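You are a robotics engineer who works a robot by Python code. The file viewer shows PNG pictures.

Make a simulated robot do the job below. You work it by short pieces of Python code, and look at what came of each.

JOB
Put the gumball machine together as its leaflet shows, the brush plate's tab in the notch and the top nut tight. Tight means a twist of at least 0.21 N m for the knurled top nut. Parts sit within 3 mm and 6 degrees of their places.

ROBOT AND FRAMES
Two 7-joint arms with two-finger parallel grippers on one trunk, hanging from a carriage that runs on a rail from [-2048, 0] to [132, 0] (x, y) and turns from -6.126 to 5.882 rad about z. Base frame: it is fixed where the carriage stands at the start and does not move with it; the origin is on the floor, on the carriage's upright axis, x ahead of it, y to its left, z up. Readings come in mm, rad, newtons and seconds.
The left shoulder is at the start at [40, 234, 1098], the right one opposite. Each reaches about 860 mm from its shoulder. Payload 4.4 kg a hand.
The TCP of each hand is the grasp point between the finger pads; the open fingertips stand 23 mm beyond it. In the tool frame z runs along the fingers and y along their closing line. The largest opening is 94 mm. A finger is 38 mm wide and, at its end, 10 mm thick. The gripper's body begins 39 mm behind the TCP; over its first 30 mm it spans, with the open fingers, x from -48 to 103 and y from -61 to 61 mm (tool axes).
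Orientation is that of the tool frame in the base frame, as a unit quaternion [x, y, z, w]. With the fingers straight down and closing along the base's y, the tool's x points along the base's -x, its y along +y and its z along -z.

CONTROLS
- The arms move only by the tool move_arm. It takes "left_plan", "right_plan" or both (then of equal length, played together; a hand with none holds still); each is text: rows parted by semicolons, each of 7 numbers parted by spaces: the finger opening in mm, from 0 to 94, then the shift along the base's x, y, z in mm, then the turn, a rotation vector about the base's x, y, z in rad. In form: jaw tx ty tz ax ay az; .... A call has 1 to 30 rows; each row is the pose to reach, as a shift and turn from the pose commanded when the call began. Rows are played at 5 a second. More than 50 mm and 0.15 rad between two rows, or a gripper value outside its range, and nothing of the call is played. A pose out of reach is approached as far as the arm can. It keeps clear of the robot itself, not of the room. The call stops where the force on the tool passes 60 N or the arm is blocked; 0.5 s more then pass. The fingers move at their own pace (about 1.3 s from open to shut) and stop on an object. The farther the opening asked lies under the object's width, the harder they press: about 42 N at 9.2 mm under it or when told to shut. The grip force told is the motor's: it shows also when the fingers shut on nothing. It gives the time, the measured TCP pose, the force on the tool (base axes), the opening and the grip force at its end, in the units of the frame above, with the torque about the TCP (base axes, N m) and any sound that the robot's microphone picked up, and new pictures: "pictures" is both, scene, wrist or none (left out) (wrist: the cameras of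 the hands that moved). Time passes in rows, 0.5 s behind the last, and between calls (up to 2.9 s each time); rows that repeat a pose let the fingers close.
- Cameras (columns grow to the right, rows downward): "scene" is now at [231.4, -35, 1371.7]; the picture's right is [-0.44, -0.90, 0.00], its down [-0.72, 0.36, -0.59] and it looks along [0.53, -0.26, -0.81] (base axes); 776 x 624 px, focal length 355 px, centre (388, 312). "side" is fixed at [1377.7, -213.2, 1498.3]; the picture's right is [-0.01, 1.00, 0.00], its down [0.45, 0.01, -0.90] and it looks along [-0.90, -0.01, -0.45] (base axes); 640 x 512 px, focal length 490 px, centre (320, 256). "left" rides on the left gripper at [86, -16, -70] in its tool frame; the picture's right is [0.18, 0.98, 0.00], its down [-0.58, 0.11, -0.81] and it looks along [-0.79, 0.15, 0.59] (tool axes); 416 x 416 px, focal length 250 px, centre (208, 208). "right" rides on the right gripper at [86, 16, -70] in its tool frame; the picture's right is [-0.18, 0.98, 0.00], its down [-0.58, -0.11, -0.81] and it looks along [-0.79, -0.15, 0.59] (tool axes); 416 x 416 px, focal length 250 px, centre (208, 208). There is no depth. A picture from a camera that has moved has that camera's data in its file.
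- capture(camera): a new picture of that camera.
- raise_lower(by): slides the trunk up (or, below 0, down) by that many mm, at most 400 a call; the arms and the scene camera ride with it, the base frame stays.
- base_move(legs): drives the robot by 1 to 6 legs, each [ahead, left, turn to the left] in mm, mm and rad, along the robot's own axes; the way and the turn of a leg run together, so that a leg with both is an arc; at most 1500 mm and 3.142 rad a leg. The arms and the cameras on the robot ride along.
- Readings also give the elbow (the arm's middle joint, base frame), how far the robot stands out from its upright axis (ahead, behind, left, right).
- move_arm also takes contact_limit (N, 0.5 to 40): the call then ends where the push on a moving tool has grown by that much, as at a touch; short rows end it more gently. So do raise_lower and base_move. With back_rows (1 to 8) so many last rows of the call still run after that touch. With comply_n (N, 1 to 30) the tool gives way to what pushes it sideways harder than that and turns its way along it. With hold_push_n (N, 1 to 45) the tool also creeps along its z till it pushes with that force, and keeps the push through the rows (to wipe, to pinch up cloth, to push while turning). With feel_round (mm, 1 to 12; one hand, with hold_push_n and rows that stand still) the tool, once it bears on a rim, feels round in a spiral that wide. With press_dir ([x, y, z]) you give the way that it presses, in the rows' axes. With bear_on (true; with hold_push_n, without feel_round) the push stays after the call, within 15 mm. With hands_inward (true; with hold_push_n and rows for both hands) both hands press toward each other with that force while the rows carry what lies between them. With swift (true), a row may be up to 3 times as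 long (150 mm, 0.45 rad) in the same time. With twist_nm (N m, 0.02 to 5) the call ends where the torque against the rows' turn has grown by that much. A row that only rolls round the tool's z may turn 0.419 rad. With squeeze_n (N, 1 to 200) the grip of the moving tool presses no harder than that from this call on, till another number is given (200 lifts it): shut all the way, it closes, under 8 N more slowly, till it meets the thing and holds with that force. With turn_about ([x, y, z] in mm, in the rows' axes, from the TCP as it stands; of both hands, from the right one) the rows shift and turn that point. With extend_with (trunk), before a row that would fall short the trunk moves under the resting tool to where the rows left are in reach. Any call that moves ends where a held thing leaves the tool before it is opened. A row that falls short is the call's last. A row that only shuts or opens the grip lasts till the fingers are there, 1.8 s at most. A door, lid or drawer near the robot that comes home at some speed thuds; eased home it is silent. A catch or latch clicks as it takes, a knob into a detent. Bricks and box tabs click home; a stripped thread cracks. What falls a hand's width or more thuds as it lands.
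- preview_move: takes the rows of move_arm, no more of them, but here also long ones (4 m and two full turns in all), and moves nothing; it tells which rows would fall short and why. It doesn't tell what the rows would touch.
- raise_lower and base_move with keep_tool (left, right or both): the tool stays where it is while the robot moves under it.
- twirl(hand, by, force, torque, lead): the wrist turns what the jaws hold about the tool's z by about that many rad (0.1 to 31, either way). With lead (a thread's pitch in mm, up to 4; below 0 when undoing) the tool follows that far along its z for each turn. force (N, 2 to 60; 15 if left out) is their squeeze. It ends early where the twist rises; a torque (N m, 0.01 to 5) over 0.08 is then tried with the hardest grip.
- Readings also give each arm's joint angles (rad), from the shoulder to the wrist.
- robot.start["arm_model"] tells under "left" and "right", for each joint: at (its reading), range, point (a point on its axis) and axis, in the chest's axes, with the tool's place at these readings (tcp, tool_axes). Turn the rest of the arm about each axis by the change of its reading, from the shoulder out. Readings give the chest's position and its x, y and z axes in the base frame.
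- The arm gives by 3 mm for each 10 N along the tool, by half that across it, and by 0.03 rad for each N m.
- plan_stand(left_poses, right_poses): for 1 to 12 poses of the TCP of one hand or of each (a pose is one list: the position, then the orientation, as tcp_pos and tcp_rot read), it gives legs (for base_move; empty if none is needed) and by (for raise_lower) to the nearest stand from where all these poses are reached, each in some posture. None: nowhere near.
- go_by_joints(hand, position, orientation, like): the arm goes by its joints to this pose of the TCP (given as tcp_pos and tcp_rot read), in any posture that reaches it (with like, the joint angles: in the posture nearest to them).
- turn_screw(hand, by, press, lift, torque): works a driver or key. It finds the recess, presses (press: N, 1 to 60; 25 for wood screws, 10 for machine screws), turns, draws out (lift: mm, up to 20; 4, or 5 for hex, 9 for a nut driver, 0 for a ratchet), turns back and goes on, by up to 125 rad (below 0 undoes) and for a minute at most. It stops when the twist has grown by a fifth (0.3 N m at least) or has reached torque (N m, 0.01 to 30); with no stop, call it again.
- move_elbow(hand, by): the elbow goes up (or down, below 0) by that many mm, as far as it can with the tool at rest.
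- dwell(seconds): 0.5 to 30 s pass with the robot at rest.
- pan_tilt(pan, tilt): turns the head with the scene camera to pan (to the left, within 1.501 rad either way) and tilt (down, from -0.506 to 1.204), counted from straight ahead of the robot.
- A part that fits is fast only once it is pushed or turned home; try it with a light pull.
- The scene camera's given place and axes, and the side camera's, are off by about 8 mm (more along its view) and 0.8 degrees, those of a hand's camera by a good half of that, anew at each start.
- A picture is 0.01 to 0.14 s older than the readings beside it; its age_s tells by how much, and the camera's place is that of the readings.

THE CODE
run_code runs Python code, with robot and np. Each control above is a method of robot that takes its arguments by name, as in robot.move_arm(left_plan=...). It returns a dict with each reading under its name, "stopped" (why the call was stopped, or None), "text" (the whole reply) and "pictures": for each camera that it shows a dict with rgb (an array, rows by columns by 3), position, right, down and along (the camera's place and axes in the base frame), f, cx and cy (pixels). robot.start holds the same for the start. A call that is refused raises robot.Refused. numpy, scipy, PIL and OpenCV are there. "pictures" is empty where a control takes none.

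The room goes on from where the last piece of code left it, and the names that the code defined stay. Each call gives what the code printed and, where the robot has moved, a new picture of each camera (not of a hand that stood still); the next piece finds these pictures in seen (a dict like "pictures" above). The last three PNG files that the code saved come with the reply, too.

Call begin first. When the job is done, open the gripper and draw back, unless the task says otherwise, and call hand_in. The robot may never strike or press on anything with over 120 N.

Request:
begin()

```text
The code runs in /workdir/runs/start0.
time: 0.0
left_tcp_pos: [547.3, 45.2, 1108.0]
left_tcp_rot: [0.0, 1.0, 0.0, 0.0]
left_wrist_force: [0.4, 0.4, 0.0]
left_moment: [0.02, 0.01, 0.01]
left_finger_gap: 94.2
left_finger_force: 0.1
left_joint angles: [1.628, 0.271, -1.15, 1.438, 1.571, -2.011, 1.18]
left_elbow: [406.3, 308.2, 1133.3]
right_tcp_pos: [336.1, -297.9, 1185.6]
right_tcp_rot: [0.0, 1.0, 0.0, 0.0]
right_wrist_force: [0.1, 0.1, 1.1]
right_moment: [0.0, 0.01, -0.02]
right_finger_gap: 94.2
right_finger_force: 0.1
right_joint angles: [-0.037, 2.318, 0.475, 2.147, 2.403, -1.454, 0.728]
right_elbow: [82.1, -499.3, 1362.3]
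trunk travel left (down, up): [-475.0, 295.0]
robot x, y, heading: [-1.8, -1.7, 0.002]
stands out: [599.0, 94.0, 386.0, 583.0]
chest position: [-1.2, 0.1, 1097.5]
chest axes: [[1.0, 0.0, 0.0], [0.0, 1.0, 0.0], [0.0, 0.0, 1.0]]
head pan, tilt: [-0.457, 0.939]
at 0 s; pictures: scene, right, left, side
```

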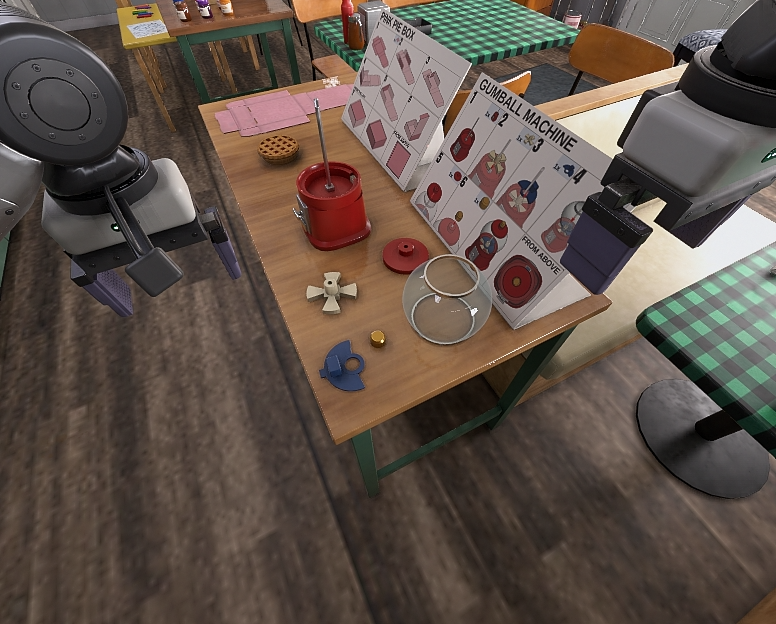

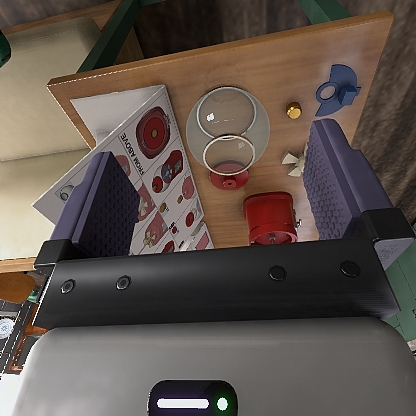

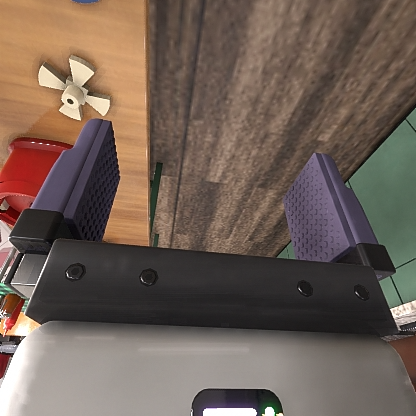

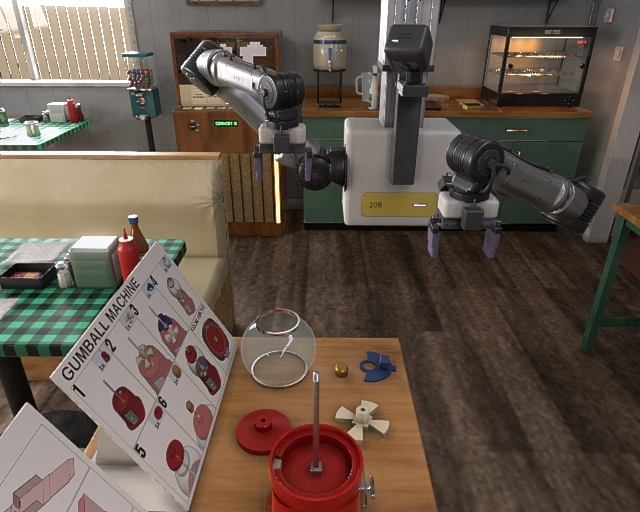

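```python
from PIL import Image
import cv2, os
st=robot.start
print(st.keys())
for k,v in st['pictures'].items():
    print(k,{a:(np.round(b,4).tolist() if a!='rgb' else b.shape) for a,b in v.items()})
print(st['arm_model'])
def crop(p,box,s,name):
    im=Image.fromarray(p['rgb']).crop(box)
    im=im.resize((int(im.width*s),int(im.height*s)),Image.LANCZOS); im.save(name)
P0=st['pictures']
crop(P0['scene'],(400,60,640,340),4,'a.png')
crop(P0['side'],(40,230,420,512),3,'b.png')
crop(P0['scene'],(270,80,510,400),3.5,'c.png')
```

```text
dict_keys(['stopped', 'text', 'time', 'left_tcp_pos', 'left_tcp_rot', 'left_wrist_force', 'left_moment', 'left_finger_gap', 'left_finger_force', 'left_joint angles', 'left_elbow', 'right_tcp_pos', 'right_tcp_rot', 'right_wrist_force', 'right_moment', 'right_finger_gap', 'right_finger_force', 'right_joint angles', 'right_elbow', 'trunk travel left (down, up)', 'robot x, y, heading', 'stands out', 'chest position', 'chest axes', 'head pan, tilt', 'pictures', 'arm_model'])
scene {'position': [231.4, -35.0, 1371.7], 'right': [-0.4408, -0.8976, 0.0], 'down': [-0.7243, 0.3557, -0.5907], 'along': [0.5302, -0.2604, -0.8069], 'f': 354.8, 'cx': 388.0, 'cy': 312.0, 'age_s': 0.018, 'rgb': (624, 776, 3)}
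right {'position': [249.5, -279.8, 1254.2], 'right': [0.1846, 0.9828, 0.0008], 'down': [0.5808, -0.1098, 0.8067], 'along': [0.7929, -0.1484, -0.5911], 'f': 249.8, 'cx': 208.0, 'cy': 208.0, 'age_s': 0.037, 'rgb': (416, 416, 3)}
left {'position': [463.9, 29.4, 1178.4], 'right': [-0.1852, 0.9827, -0.0001], 'down': [0.5822, 0.1098, 0.8056], 'along': [0.7917, 0.1491, -0.5924], 'f': 249.8, 'cx': 208.0, 'cy': 208.0, 'age_s': 0.045, 'rgb': (416, 416, 3)}
side {'position': [1377.7, -213.2, 1498.3], 'right': [-0.0147, 0.9999, 0.0], 'down': [0.4457, 0.0065, -0.8952], 'along': [-0.8951, -0.0131, -0.4457], 'f': 489.5, 'cx': 320.0, 'cy': 256.0, 'age_s': 0.036, 'rgb': (512, 640, 3)}
{'left': {'at': [1.62839, 0.27018, -1.15035, 1.4385, 1.57045, -2.0101, 1.18054], 'range': [[-1.15192, 2.96706], [-0.40143, 2.56563], [-2.56563, 2.56563], [0.03491, 2.51327], [-2.86234, 2.86234], [-2.00713, 2.00713], [-3.00197, 3.00197]], 'point': [[40.0, 161.4, 0.0], [40.0, 234.3, 0.0], [148.1, 264.3, 6.3], [407.2, 306.8, 34.0], [472.0, 231.5, 78.2], [548.3, 46.2, 172.3], [548.3, 46.2, 117.3]], 'axis': [[0.0, -1.0, 0.0], [-0.0576, 0.0, 0.9983], [-0.9621, -0.2668, -0.0555], [0.1613, -0.3933, -0.9051], [-0.3447, 0.8369, -0.4251], [-0.9247, -0.3807, 0.0002], [0.0003, -0.0001, 1.0]], 'slides': [False, False, False, False, False, False, False], 'tcp': [548.3, 46.3, 10.3], 'tool_axes': [[-1.0, -0.0003, 0.0003], [-0.0003, 1.0, 0.0001], [-0.0003, 0.0001, -1.0]]}, 'right': {'at': [-0.03718, 2.31815, 0.47508, 2.14675, 2.40279, -1.45421, 0.7271], 'range': [[-1.15192, 2.96706], [-0.40143, 2.56563], [-2.56563, 2.56563], [0.03491, 2.51327], [-2.86234, 2.86234], [-2.00713, 2.00713], [-3.00197, 3.00197]], 'point': [[40.0, -161.4, 0.0], [40.0, -234.4, 0.0], [42.8, -316.8, 76.3], [77.7, -499.3, 263.8], [171.0, -444.5, 274.7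], [335.2, -298.4, 248.9], [335.2, -298.4, 193.9]], 'axis': [[0.0, -1.0, 0.0], [-0.9993, 0.0, 0.0372], [0.0253, -0.7335, 0.6792], [-0.4329, 0.6044, 0.6689], [0.742, 0.6602, -0.1164], [0.6648, -0.7471, -0.0001], [-0.0001, 0.0, -1.0]], 'slides': [False, False, False, False, False, False, False], 'tcp': [335.2, -298.4, 86.9], 'tool_axes': [[-1.0, -0.0001, 0.0001], [-0.0001, 1.0, 0.0], [-0.0001, 0.0, -1.0]]}}
at 0 s; pictures: a.png, b.png, c.png
```

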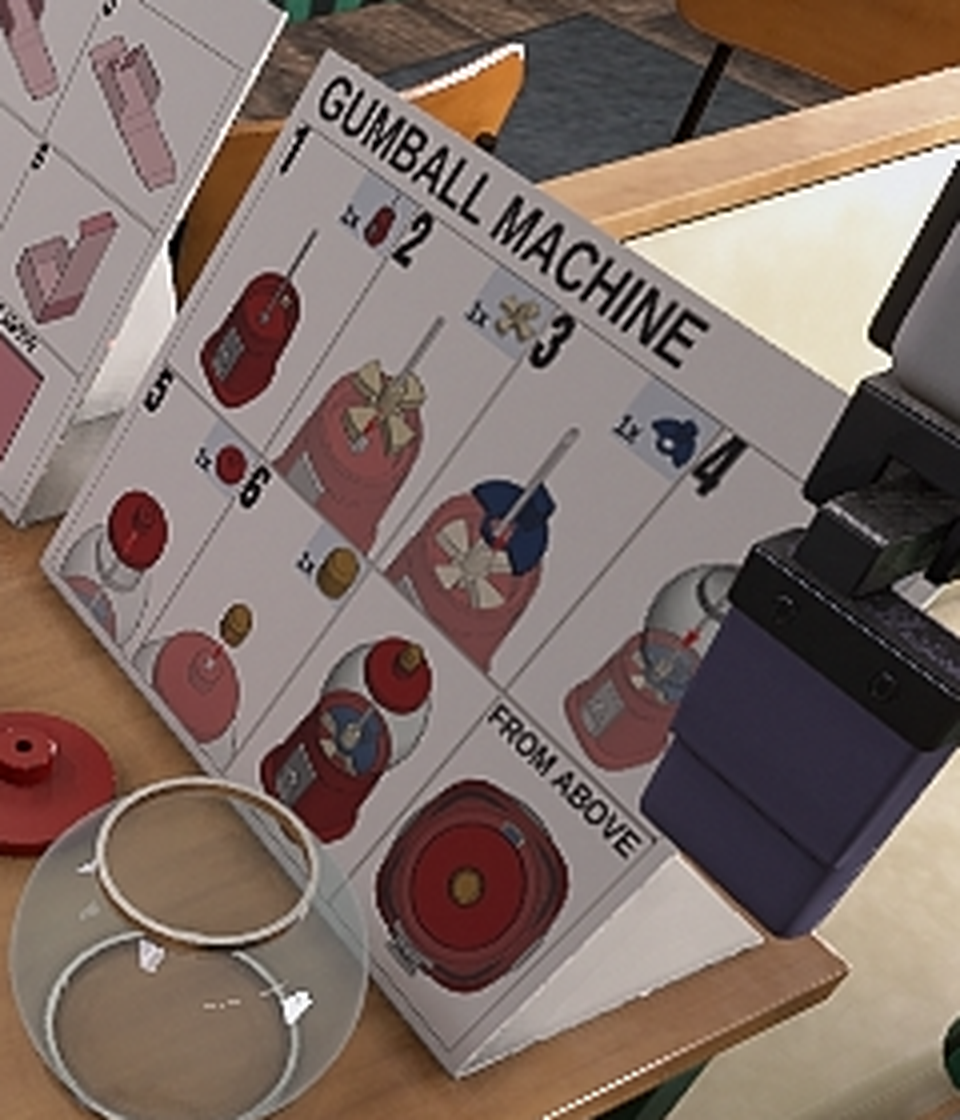

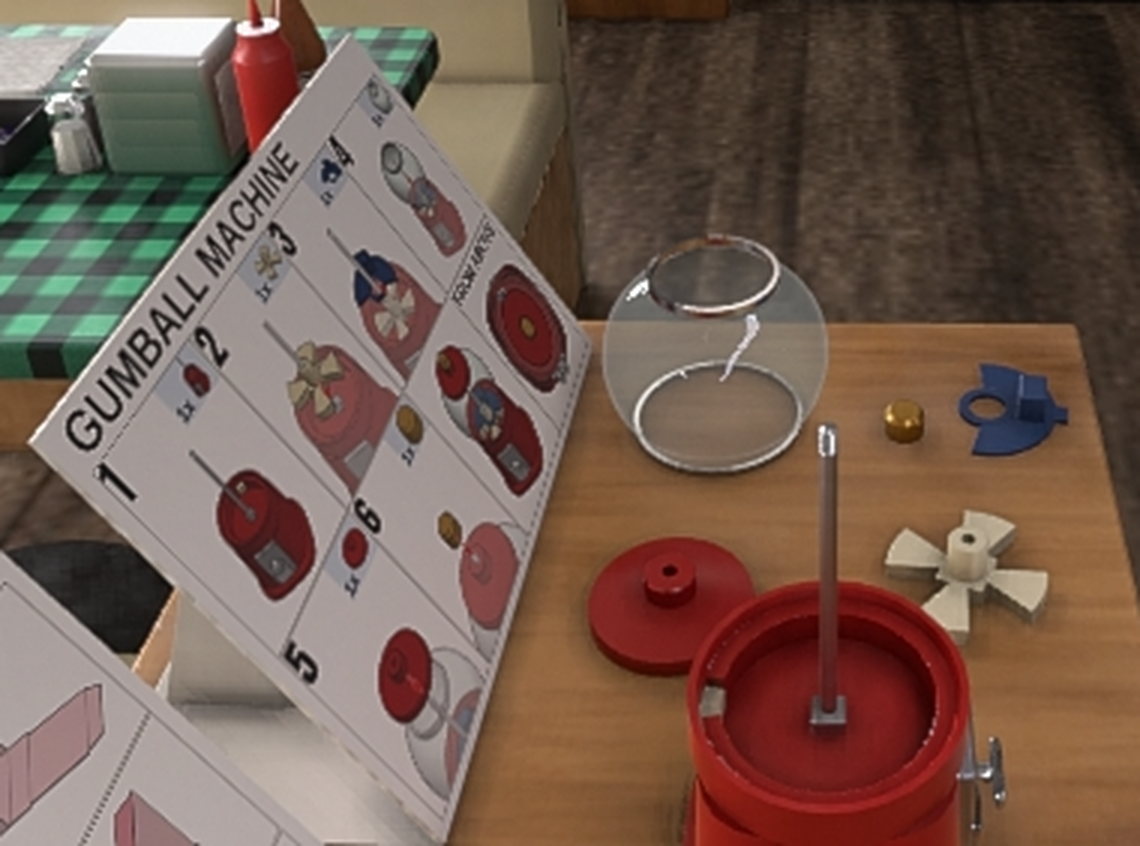

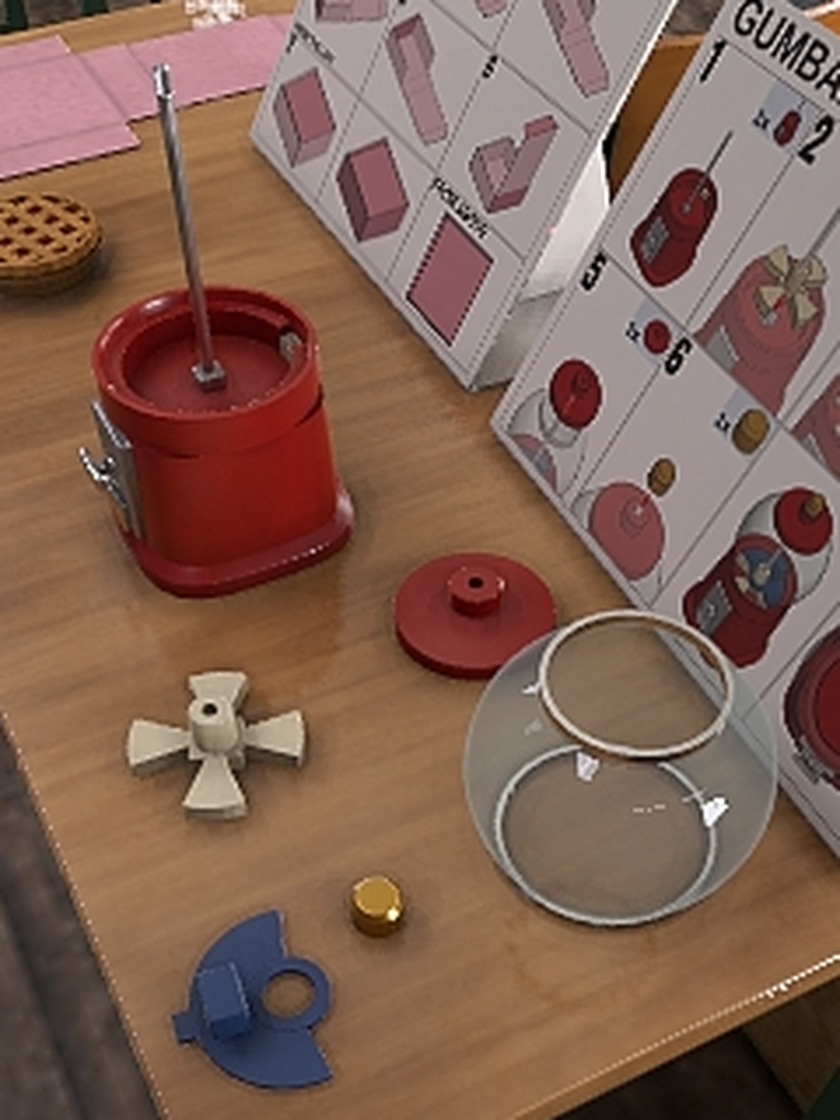

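```python
from scipy.spatial.transform import Rotation as Rot
def ray(p,u,v):
    d=np.array(p['along'])+np.array(p['right'])*(u-p['cx'])/p['f']+np.array(p['down'])*(v-p['cy'])/p['f']
    return np.array(p['position'],float),d/np.linalg.norm(d)
def tri(*obs):
    A=np.zeros((3,3));b=np.zeros(3);rs=[]
    for p,u,v in obs:
        o,d=ray(p,u,v);M=np.eye(3)-np.outer(d,d);A+=M;b+=M@o;rs.append((o,M))
    x=np.linalg.solve(A,b)
    return x,[round(float(np.linalg.norm(M@(x-o))),1) for o,M in rs]
def onz(p,u,v,z):
    o,d=ray(p,u,v);return o+d*(z-o[2])/d[2]
def proj(p,X):
    d=np.array(X,float)-np.array(p['position'])
    a=d@np.array(p['along'])
    return np.stack([p['cx']+p['f']*(d@np.array(p['right']))/a,p['cy']+p['f']*(d@np.array(p['down']))/a],-1)
np.set_printoptions(precision=2,suppress=True,linewidth=150)
S,D=P0['scene'],P0['side']
def c(u,v): return (270+u/3.5,80+v/3.5)
def b(u,v): return (40+u/3,230+v/3)
for n,a1,a2 in [('nut',c(377,897),b(903,410)),('rodtop',c(163,68),b(827,428)),('wheeltop',c(209,709),b(968,539)),('lidtop',c(476,583),b(670,571)),('rodbase',c(208,372),b(828,708)),('globetop',c(637,684),b(715,274)),('globebot',c(607,835),b(719,416)),('ring',c(290,993),b(987,407)),('tab',c(175,1027),b(1067,414)),('notch',c(291,343),b(712,700)),('leafletcorner',c(493,423),b(443,845)),('leaftop',(400+330/4,60+50/4),b(30,440))]:
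    print(n,*tri((S,*a1),(D,*a2)))
```

```text
nut [ 550.7  -175.95  822.75] [4.8, 4.8]
rodtop [ 889.72 -222.05 1089.09] [4.0, 4.0]
wheeltop [ 694.73 -139.59  841.21] [4.9, 4.9]
lidtop [ 721.71 -322.17  838.58] [3.1, 3.1]
rodbase [ 885.97 -221.39  916.86] [4.9, 4.9]
globetop [ 542.01 -308.74  930.99] [2.3, 2.3]
globebot [ 540.53 -310.04  807.35] [2.9, 2.9]
ring [ 526.82 -114.65  807.39] [4.1, 4.1]
tab [533.99 -56.52 807.92] [5.0, 5.0]
notch [ 886.18 -276.77  921.08] [4.7, 4.7]
leafletcorner [ 885.11 -421.7   814.14] [1.3, 1.3]
leaftop [ 884.66 -570.56 1075.8 ] [0.3, 0.3]
at 0 s; pictures: none, as the robot has not moved
```

```python
import time, pickle
LAST=dict(st)
def upd(r):
    for k,v in r.items():
        if k!='pictures': LAST[k]=v
    return r
def pose(h): return np.array(LAST[h+'_tcp_pos'],float),Rot.from_quat(LAST[h+'_tcp_rot'])
def show(r,h=None):
    print('stopped:',r['stopped'],'t',r['time'])
    for hh in ([h] if h else ['left','right']):
        if hh+'_tcp_pos' in r:
            print(hh,r[hh+'_tcp_pos'],r[hh+'_tcp_rot'],'F',r[hh+'_wrist_force'],'M',r[hh+'_moment'],'gap',r[hh+'_finger_gap'],r[hh+'_finger_force'],'\n   q',r[hh+'_joint angles'],'elbow',r[hh+'_elbow'])
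r=upd(robot.base_move(legs=[[125,0,0]]))
print(r['text'])
```

```text
time: 1.5
left_tcp_pos: [674.1, 48.2, 1108.3]
left_tcp_rot: [-0.003, 1.0, 0.0, 0.0]
left_wrist_force: [-0.6, -0.1, 0.2]
left_moment: [0.01, 0.01, 0.01]
left_finger_gap: 94.2
left_finger_force: 0.1
left_joint angles: [1.628, 0.271, -1.15, 1.438, 1.571, -2.011, 1.18]
left_elbow: [533.6, 307.3, 1132.7]
right_tcp_pos: [463.1, -296.6, 1185.1]
right_tcp_rot: [-0.001, 1.0, 0.0, 0.001]
right_wrist_force: [-0.7, 0.8, 0.6]
right_moment: [0.01, 0.0, 0.02]
right_finger_gap: 94.2
right_finger_force: 0.0
right_joint angles: [-0.037, 2.318, 0.475, 2.147, 2.403, -1.454, 0.728]
right_elbow: [208.7, -501.3, 1359.6]
trunk travel left (down, up): [-475.0, 295.0]
robot x, y, heading: [128.9, 0.6, 0.003]
stands out: [599.0, 94.0, 386.0, 583.0]
chest position: [127.3, -0.1, 1098.2]
chest axes: [[1.0, 0.004, 0.0003], [-0.004, 1.0, 0.0], [-0.0003, 0.0, 1.0]]
head pan, tilt: [-0.457, 0.939]
at 2 s; pictures: scene, right, left, side
```

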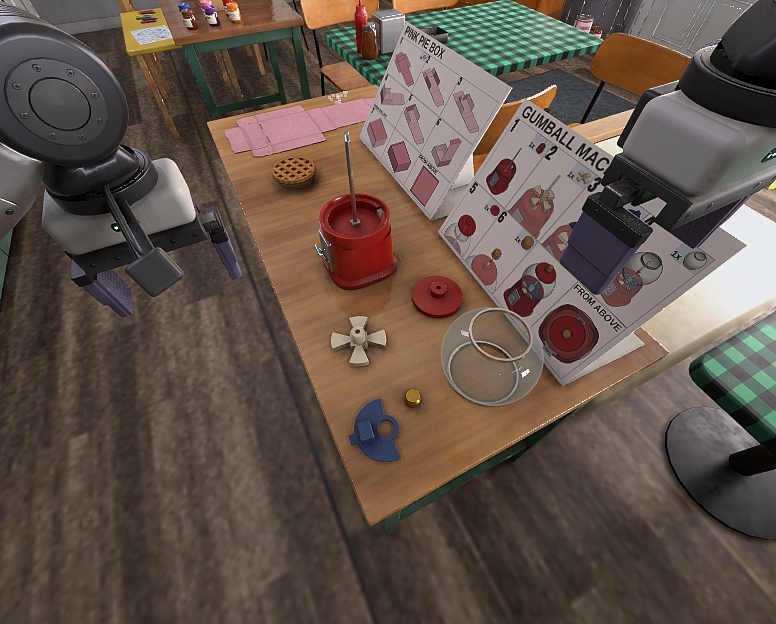

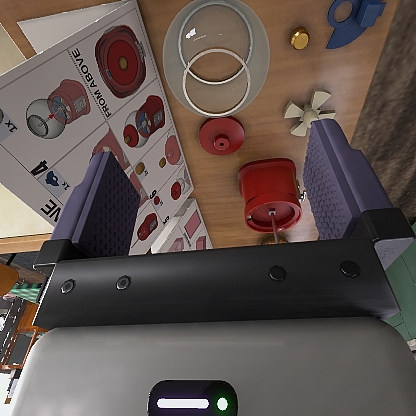

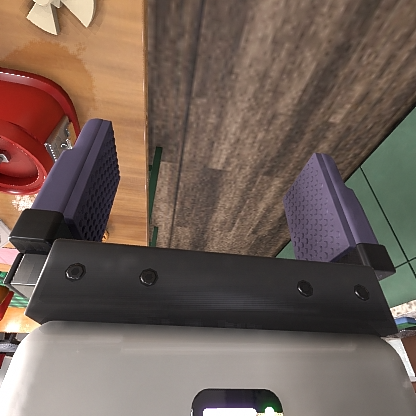

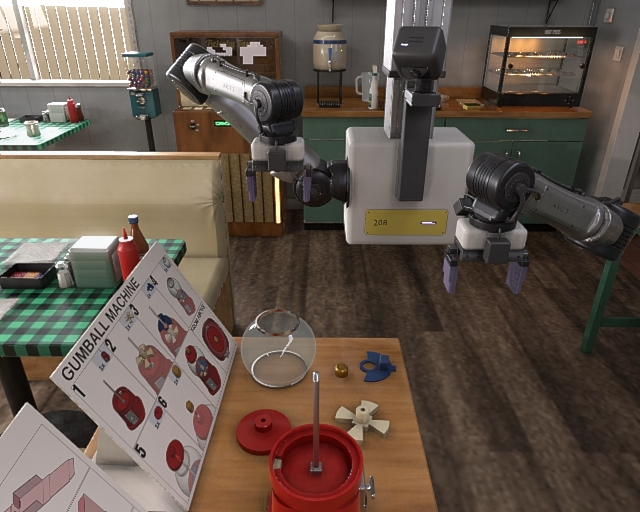

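```python
from scipy.optimize import least_squares
AM=st['arm_model']
def fk_chest(h,q,allp=False):
    m=AM[h];R=np.eye(3);t=np.zeros(3);pts=[]
    for i in range(7):
        a=np.array(m['axis'][i]);a=a/np.linalg.norm(a);p=np.array(m['point'][i])
        pts.append(R@p+t)
        Ri=Rot.from_rotvec(a*(q[i]-m['at'][i])).as_matrix()
        t=R@(p-Ri@p)+t;R=R@Ri
    P=R@np.array(m['tcp'])+t;RR=R@np.array(m['tool_axes']).T
    return (P,RR,pts) if allp else (P,RR)
def chest(head=None,z=None):
    if head is None: return np.array(LAST['chest position']),np.array(LAST['chest axes']).T
    return np.array([128,0,z]),Rot.from_euler('z',head).as_matrix()
def ik(h,P,R,ch,q0=None,n=1,seed=0):
    cp,cR=ch;Pc=cR.T@(np.array(P)-cp);Rc=cR.T@R.as_matrix()
    rg=np.array(AM[h]['range']);rng=np.random.default_rng(seed);out=[]
    mid=rg.mean(1);hw=(rg[:,1]-rg[:,0])/2
    for k in range(n):
        q=np.clip(np.array(q0),rg[:,0]+1e-3,rg[:,1]-1e-3) if (q0 is not None and k==0) else rng.uniform(rg[:,0],rg[:,1])
        def f(q):
            p,r=fk_chest(h,q)
            return np.r_[(p-Pc),200*Rot.from_matrix(r@Rc.T).as_rotvec(),0.5*((q-mid)/hw)**3]
        s=least_squares(f,q,bounds=(rg[:,0],rg[:,1]),max_nfev=60)
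        e=np.linalg.norm(s.fun[:6]);mg=np.min(np.minimum(s.x-rg[:,0],rg[:,1]-s.x))
        out.append((e,mg,s.x,cR@fk_chest(h,s.x,True)[2][3]+cp))
    return out
def Rtool(az,tilt=0):
    # az: direction (rad, base frame) of the tool's +x (camera side) when the fingers point down; tilt>0 leans the wrist toward the camera side (camera goes low)
    ex=np.array([np.cos(az),np.sin(az),0]);ez=np.array([0,0,-1.])
    x=ex*np.cos(tilt)+ez*np.sin(tilt);z=ez*np.cos(tilt)-ex*np.sin(tilt)
    return Rot.from_matrix(np.stack([x,np.cross(z,x),z],1))
print(Rtool(np.pi).as_quat())
D2R=np.pi/180
tests={'wheelpick45':((695,-140,835),Rtool(np.pi,45*D2R)),'wheeltop45':((888,-222,1130),Rtool(np.pi,45*D2R)),'wheelbot45':((888,-222,945),Rtool(np.pi,45*D2R)),
'nuttop':((888,-222,1130),Rtool(np.pi)),'globehigh':((888,-222,1235),Rtool(np.pi)),'nutpick':((550,-176,820),Rtool(np.pi)),
'platepick':((530,-85,825),Rtool(np.pi/2,28*D2R)),'platetop':((888,-252,1120),Rtool(-np.pi/2,28*D2R)),'platebot':((888,-252,945),Rtool(-np.pi/2,28*D2R))}
t0=time.time()
for head in (0.5,0.9):
  for z in (1098,1250,1380):
    s=''
    for n,(P,R) in tests.items():
        o=[x for x in ik('right',P,R,chest(head,z),LAST['right_joint angles'],4) if x[0]<1]
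        s+=f" {n}:{max(x[1] for x in o):.2f}" if o else f" {n}:--"
    print(head,z,s)
print(time.time()-t0)
```

```text
[0. 1. 0. 0.]
0.5 1098  wheelpick45:0.14 wheeltop45:0.49 wheelbot45:0.45 nuttop:0.38 globehigh:0.14 nutpick:0.06 platepick:0.18 platetop:0.37 platebot:0.57
0.5 1250  wheelpick45:0.51 wheeltop45:0.53 wheelbot45:0.92 nuttop:0.47 globehigh:0.46 nutpick:0.34 platepick:0.34 platetop:0.59 platebot:0.59
0.5 1380  wheelpick45:0.89 wheeltop45:0.84 wheelbot45:1.20 nuttop:0.44 globehigh:0.48 nutpick:0.70 platepick:0.27 platetop:0.53 platebot:0.48
0.9 1098  wheelpick45:0.02 wheeltop45:0.62 wheelbot45:0.58 nuttop:0.45 globehigh:0.25 nutpick:-- platepick:-- platetop:0.36 platebot:0.43
0.9 1250  wheelpick45:0.35 wheeltop45:0.58 wheelbot45:0.72 nuttop:0.77 globehigh:0.57 nutpick:0.22 platepick:0.25 platetop:0.45 platebot:0.52
0.9 1380  wheelpick45:0.61 wheeltop45:0.65 wheelbot45:0.57 nuttop:0.61 globehigh:0.77 nutpick:0.60 platepick:0.36 platetop:0.44 platebot:0.70
54.79992961883545
at 2 s; pictures: none, as the robot has not moved
```

```python
r=upd(robot.raise_lower(by=220));show(r)
r=upd(robot.base_move(legs=[[0,0,0.55]]));print(r['text'])
r=upd(robot.pan_tilt(pan=-1.0,tilt=0.95))
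```

```text
stopped: None t 4.8
left [675.6, 49.5, 1327.8] [-0.003, 1.0, 0.0, 0.0] F [-0.3, -0.3, 0.3] M [0.01, 0.01, 0.02] gap 94.2 0.0 
   q [1.627, 0.269, -1.147, 1.438, 1.567, -2.012, 1.18] elbow [534.7, 309.9, 1353.9]
right [463.5, -295.9, 1404.4] [-0.001, 1.0, 0.0, 0.001] F [0.1, -0.2, -0.1] M [-0.02, -0.03, -0.01] gap 94.2 0.0 
   q [-0.038, 2.316, 0.478, 2.147, 2.402, -1.456, 0.73] elbow [207.4, -496.9, 1579.5]
time: 6.8
left_tcp_pos: [570.4, 325.8, 1327.8]
left_tcp_rot: [-0.272, 0.962, 0.0, 0.0]
left_wrist_force: [0.0, 0.4, 0.0]
left_moment: [-0.03, 0.02, 0.01]
left_finger_gap: 94.2
left_finger_force: 0.1
left_joint angles: [1.627, 0.269, -1.147, 1.438, 1.569, -2.012, 1.18]
left_elbow: [311.2, 473.0, 1353.5]
right_tcp_pos: [567.7, -79.7, 1405.4]
right_tcp_rot: [-0.272, 0.962, -0.001, 0.001]
right_wrist_force: [-0.6, 0.7, -0.3]
right_moment: [-0.03, -0.01, 0.01]
right_finger_gap: 94.2
right_finger_force: 0.2
right_joint angles: [-0.038, 2.316, 0.478, 2.145, 2.402, -1.457, 0.728]
right_elbow: [451.1, -386.6, 1581.8]
trunk travel left (down, up): [-694.0, 76.0]
robot x, y, heading: [126.1, -1.7, 0.553]
stands out: [599.0, 94.0, 386.0, 583.0]
chest position: [126.6, 1.5, 1317.1]
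chest axes: [[0.8531, 0.5217, 0.0], [-0.5217, 0.8531, 0.0], [0.0, 0.0, 1.0]]
head pan, tilt: [-0.457, 0.939]
at 8 s; pictures: scene, right, left, side
```

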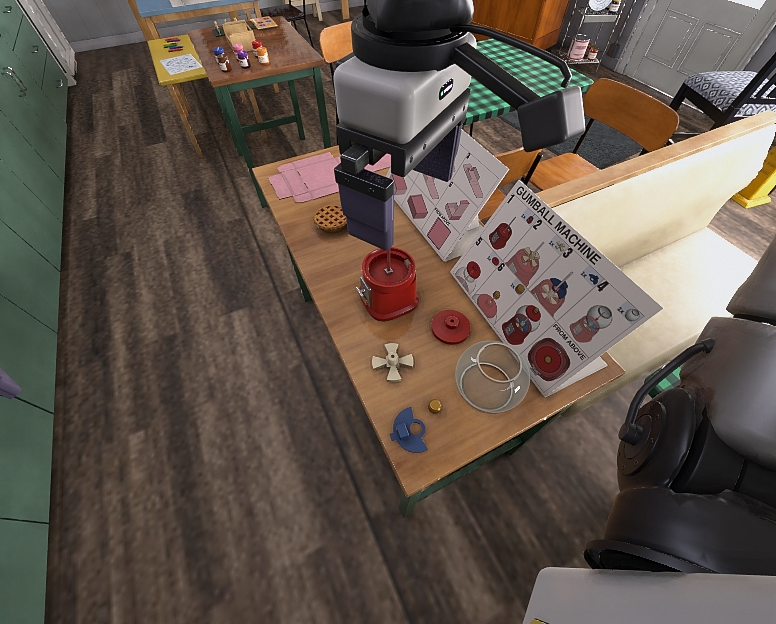

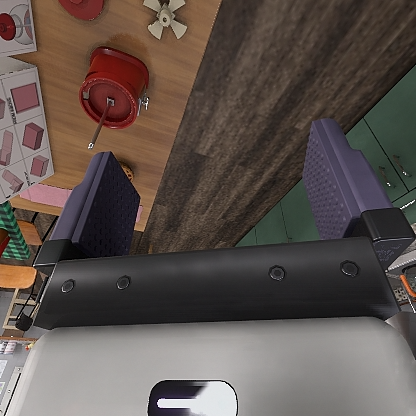

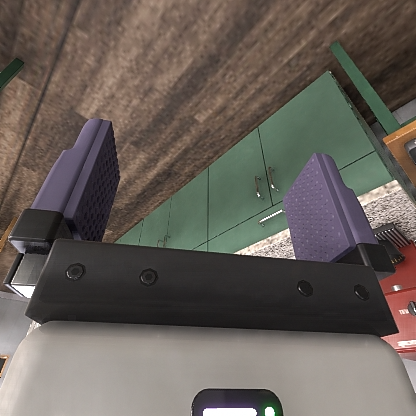

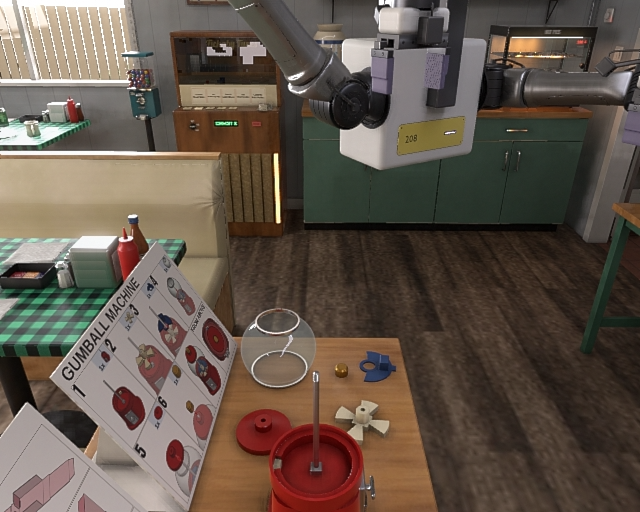

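```python
from PIL import ImageDraw
def overlay(p,box,s,name,lines=(),pts=(),grid=0):
    im=Image.fromarray(p['rgb']).crop(box);im=im.resize((int(im.width*s),int(im.height*s)),Image.BICUBIC)
    d=ImageDraw.Draw(im)
    T=lambda X:(proj(p,X)-np.array(box[:2]))*s
    for L,col in lines:
        d.line([tuple(x) for x in T(np.array(L))],fill=col,width=1)
    for X,col in pts:
        u,v=T(X);d.line([u-5,v,u+5,v],fill=col);d.line([u,v-5,u,v+5],fill=col)
    if grid:
        for u in range((box[0]//grid+1)*grid,box[2],grid):
            d.line([(u-box[0])*s,0,(u-box[0])*s,8],fill='yellow');d.text(((u-box[0])*s+2,8),str(u),fill='yellow')
        for v in range((box[1]//grid+1)*grid,box[3],grid):
            d.line([0,(v-box[1])*s,8,(v-box[1])*s],fill='yellow');d.text((10,(v-box[1])*s-4),str(v),fill='yellow')
    if name: im.save(name)
    return im
P,R=pose('right')
def rect(x0,x1,y0,y1,z): return [P+R.apply(v) for v in [(x0,y0,z),(x1,y0,z),(x1,y1,z),(x0,y1,z),(x0,y0,z)]]
L=[(rect(-19,19,47,57,23),'yellow'),(rect(-19,19,-47,-57,23),'yellow'),(rect(-21,21,-61,61,-39),'lime'),(rect(-36,36,-55,55,-60),'cyan'),(rect(-48,103,-61,61,-69),'red')]
overlay(seen['scene'],(300,0,620,270),3.5,'a.png',L,[(P+R.apply([86,16,-70]),'white')])
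```

```text
at 8 s; pictures: a.png
```

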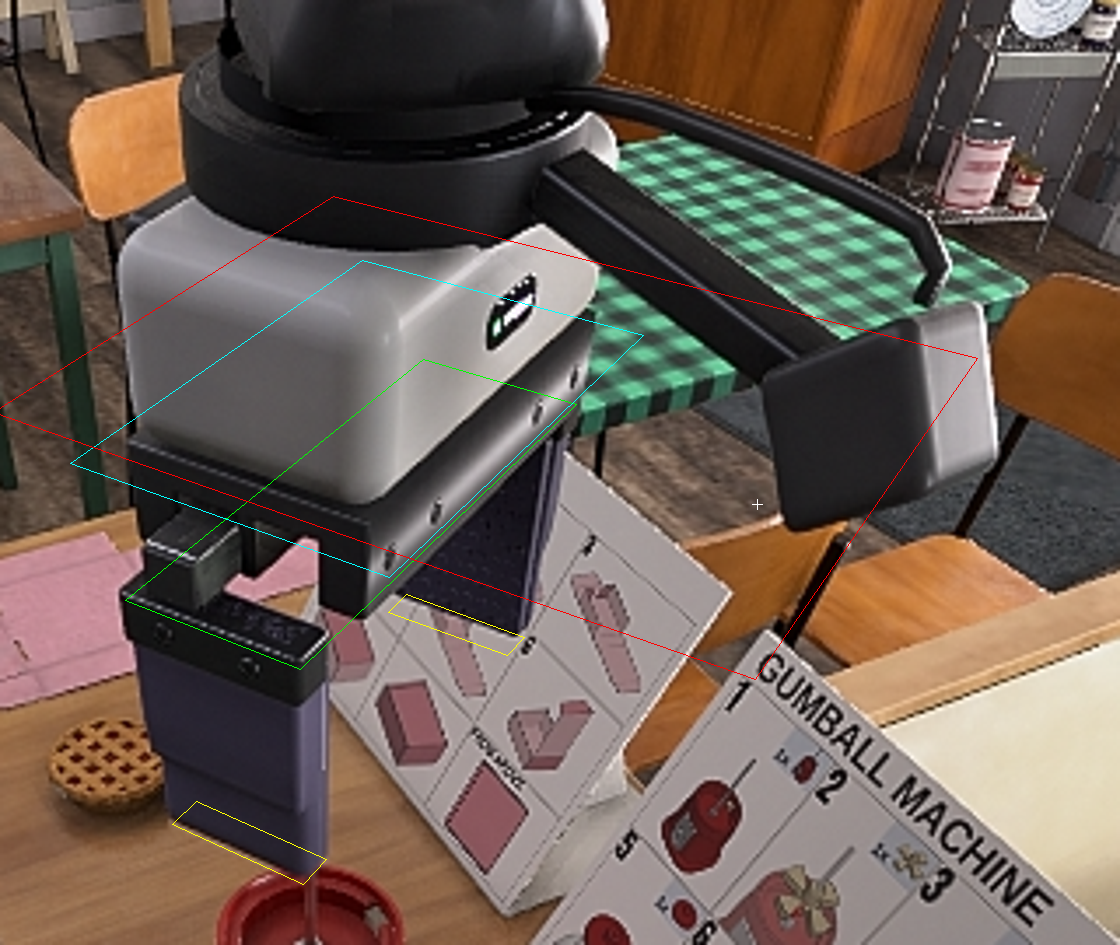

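```python
from scipy.spatial.transform import Slerp
JAW={'left':94,'right':94}
def rows_to(h,ways,step=30,astep=0.1,jaw=None,hold=0):
    P0_,R0=pose(h);rows=[];Pp,Rp=P0_,R0
    j=JAW[h] if jaw is None else jaw
    for P,R in ways:
        P=np.array(P,float);R=Rp if R is None else R
        dr=(R*Rp.inv()).as_rotvec()
        n=max(1,int(np.ceil(max(np.linalg.norm(P-Pp)/step,np.linalg.norm(dr)/astep))))
        for i in range(1,n+1):
            Pi=Pp+(P-Pp)*i/n;Ri=Rot.from_rotvec(dr*i/n)*Rp
            rows.append([j,*(Pi-P0_),*(Ri*R0.inv()).as_rotvec()])
        Pp,Rp=P,R
    rows+= [rows[-1]]*hold
    return rows
def txt(rows): return '; '.join(' '.join(f'{x:.4f}' for x in r) for r in rows)
def prev(h,ways,**k):
    rows=rows_to(h,ways,step=100,astep=0.3)
    r=robot.preview_move(**{h+'_plan':txt(rows)});print(r['text']);return r
def go(h,ways,step=30,astep=0.1,jaw=None,hold=0,quiet=False,**kw):
    if isinstance(ways,tuple): ways=[ways]
    rows=rows_to(h,ways,step,astep,jaw,hold)
    assert len(rows)<=30,len(rows)
    r=upd(robot.move_arm(**{h+'_plan':txt(rows)},**kw))
    if jaw is not None: JAW[h]=jaw
    if not quiet: show(r,h)
    return r
def rel(h,d=(0,0,0),rv=(0,0,0),n=1,jaw=None,hold=0,quiet=False,**kw):
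    j=JAW[h] if jaw is None else jaw
    rows=[[j,*(np.array(d,float)*i/n),*(np.array(rv,float)*i/n)] for i in range(1,n+1)];rows+=[rows[-1]]*hold
    r=upd(robot.move_arm(**{h+'_plan':txt(rows)},**kw))
    if jaw is not None: JAW[h]=jaw
    if not quiet: show(r,h)
    return r
DB={}
def snap(name,cam='right'):
    r=robot.capture(camera=cam);upd(r)
    p=dict(r['pictures'][cam]);
    if cam in('left','right'): p['tcp']=pose(cam)
    p['cam']=cam
    DB[name]=p;return p
r=robot.capture(camera='right');print(r.keys(),r['text'])
prev('right',[((640,-120,1150),Rtool(np.pi)),((690,-140,960),Rtool(np.pi))])
```

```text
dict_keys(['stopped', 'text', 'taken', 'pictures']) taken
every row is in reach
at 8 s; pictures: scene, side
```

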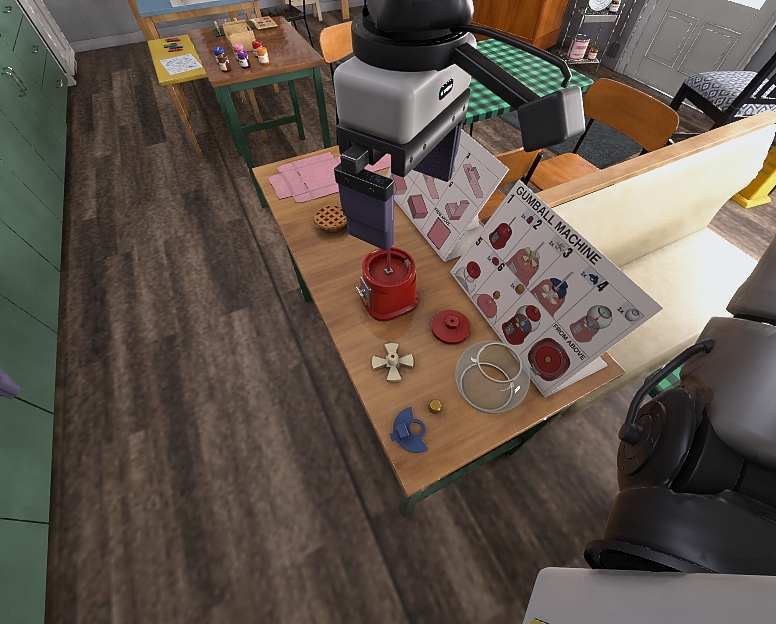

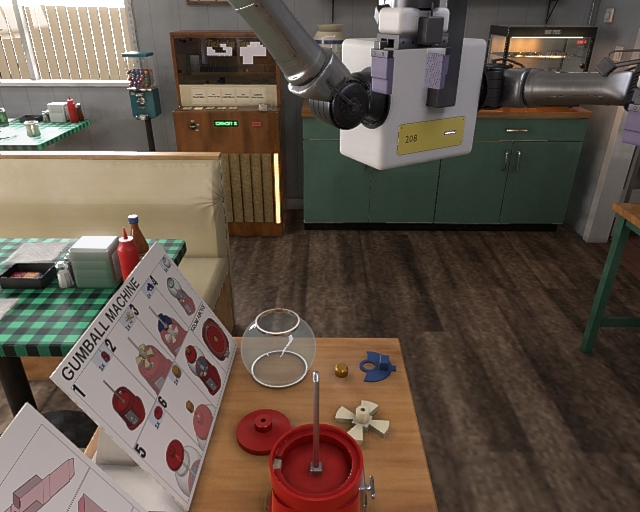

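```python
w=[((640,-200,1250),Rtool(2.6,0.1)),((680,-320,1080),Rtool(np.pi/2+0.15,22*D2R))]
prev('right',w)
r=go('right',w,astep=0.12)
p=snap('leaf1')
im=Image.fromarray(p['rgb']).rotate(180).resize((1248,1248),Image.LANCZOS);im.save('a.png')
```

```text
every row is in reach
stopped: None t 12.2
right [678.2, -318.9, 1079.5] [0.641, 0.744, -0.122, 0.146] F [0.1, 0.5, -0.1] M [-0.01, -0.01, 0.03] gap 94.2 0.1 
   q [-0.314, 2.103, -0.415, 2.103, 1.424, -0.993, 2.608] elbow [524.8, -416.3, 1478.2]
at 12 s; pictures: scene, right, side, a.png
```

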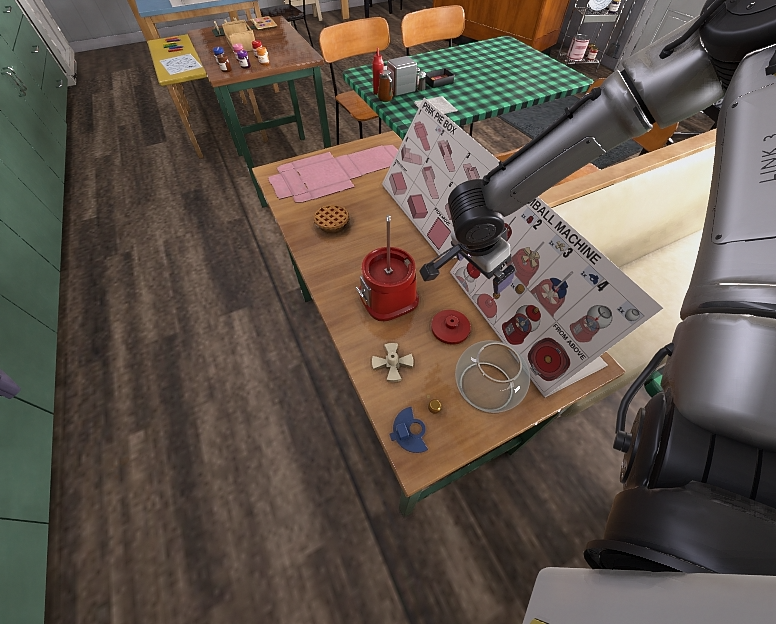

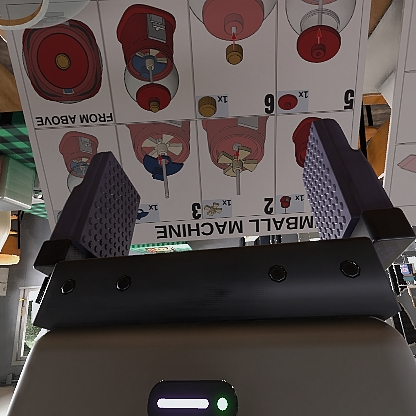

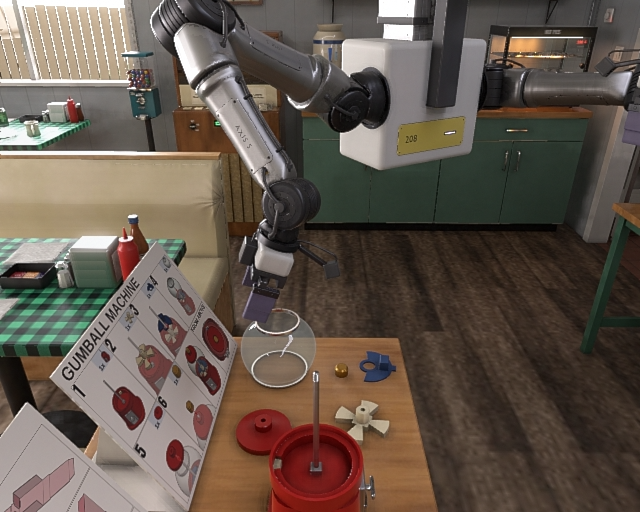

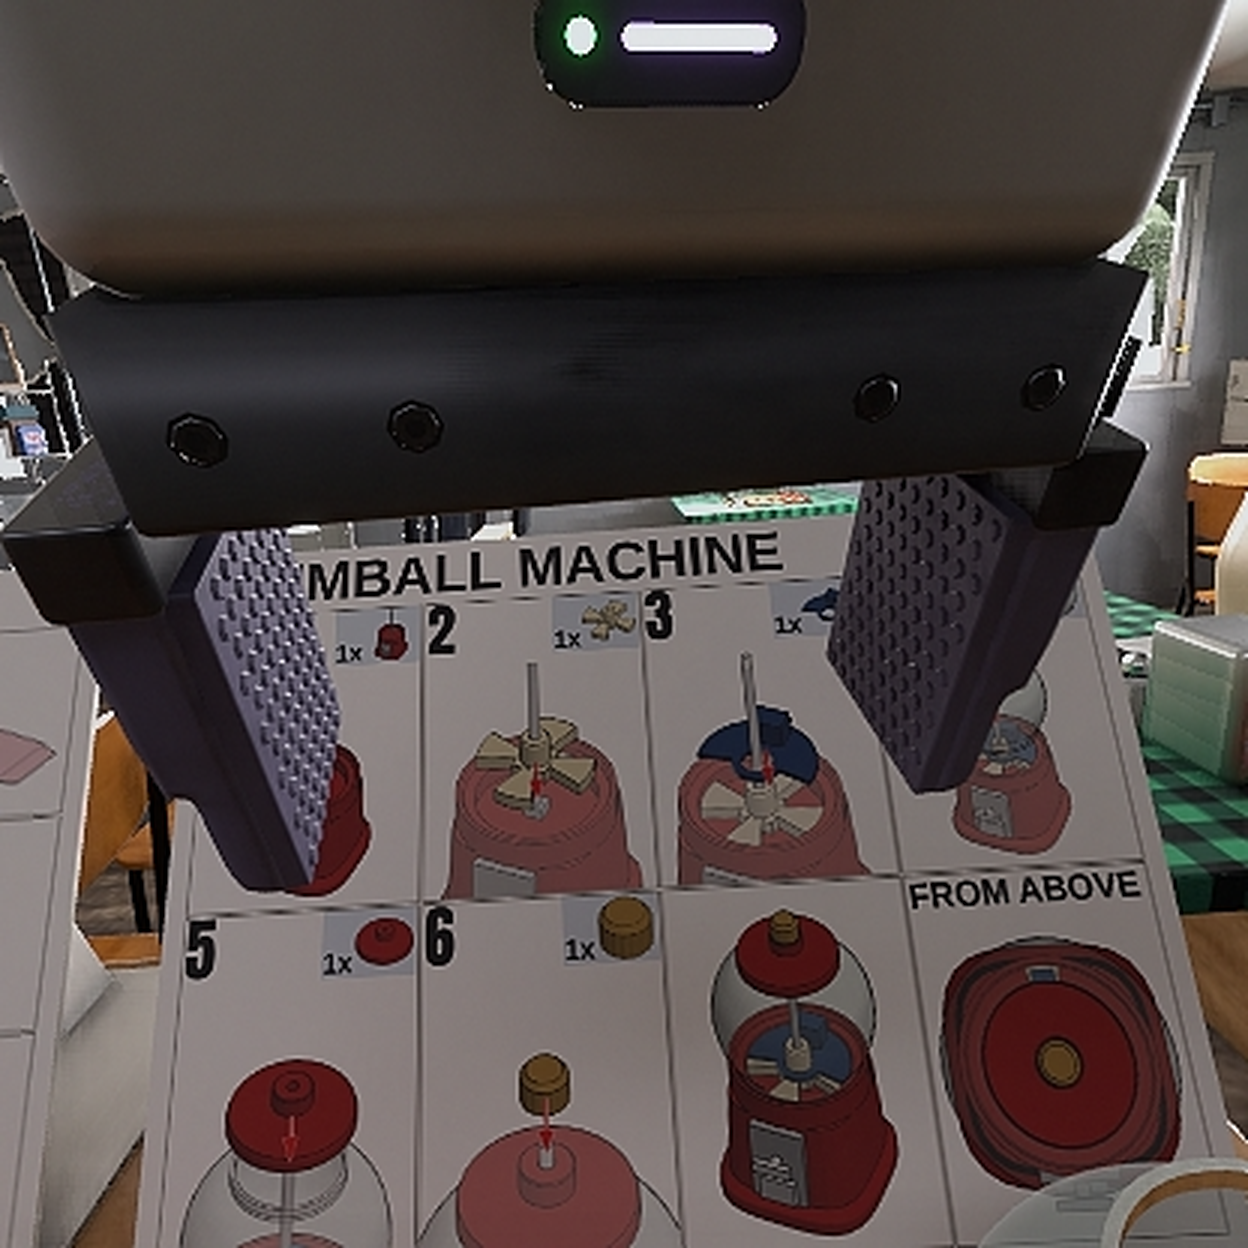

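```python
P,R=pose('right')
snap('side1','side')
def tl(pts): return [P+R.apply(v) for v in pts]
L=[(tl([(-19,57,-39),(-19,57,23),(19,57,23),(19,57,-39)]),'yellow'),(tl([(-48,0,-39),(103,0,-39),(103,0,-69),(-48,0,-69),(-48,0,-39)]),'red')]
overlay(DB['side1'],(220,170,360,330),6,'b.png',L,[(P+R.apply([86,16,-70]),'white')])
r=go('right',((620,-410,1060),Rtool(np.pi/2+0.15,22*D2R)))
p=snap('leaf2')
Image.fromarray(p['rgb']).crop((0,0,416,260)).rotate(180).resize((1456,910),Image.LANCZOS).save('a.png')
```

```text
stopped: None t 13.5
right [623.8, -412.1, 1059.0] [0.638, 0.746, -0.126, 0.143] F [1.1, 0.5, 0.6] M [0.01, -0.03, 0.03] gap 94.2 0.0 
   q [-0.143, 2.166, -0.871, 2.154, 1.265, -0.73, 2.592] elbow [491.1, -428.0, 1500.7]
at 13 s; pictures: scene, right, side, b.png, a.png
```

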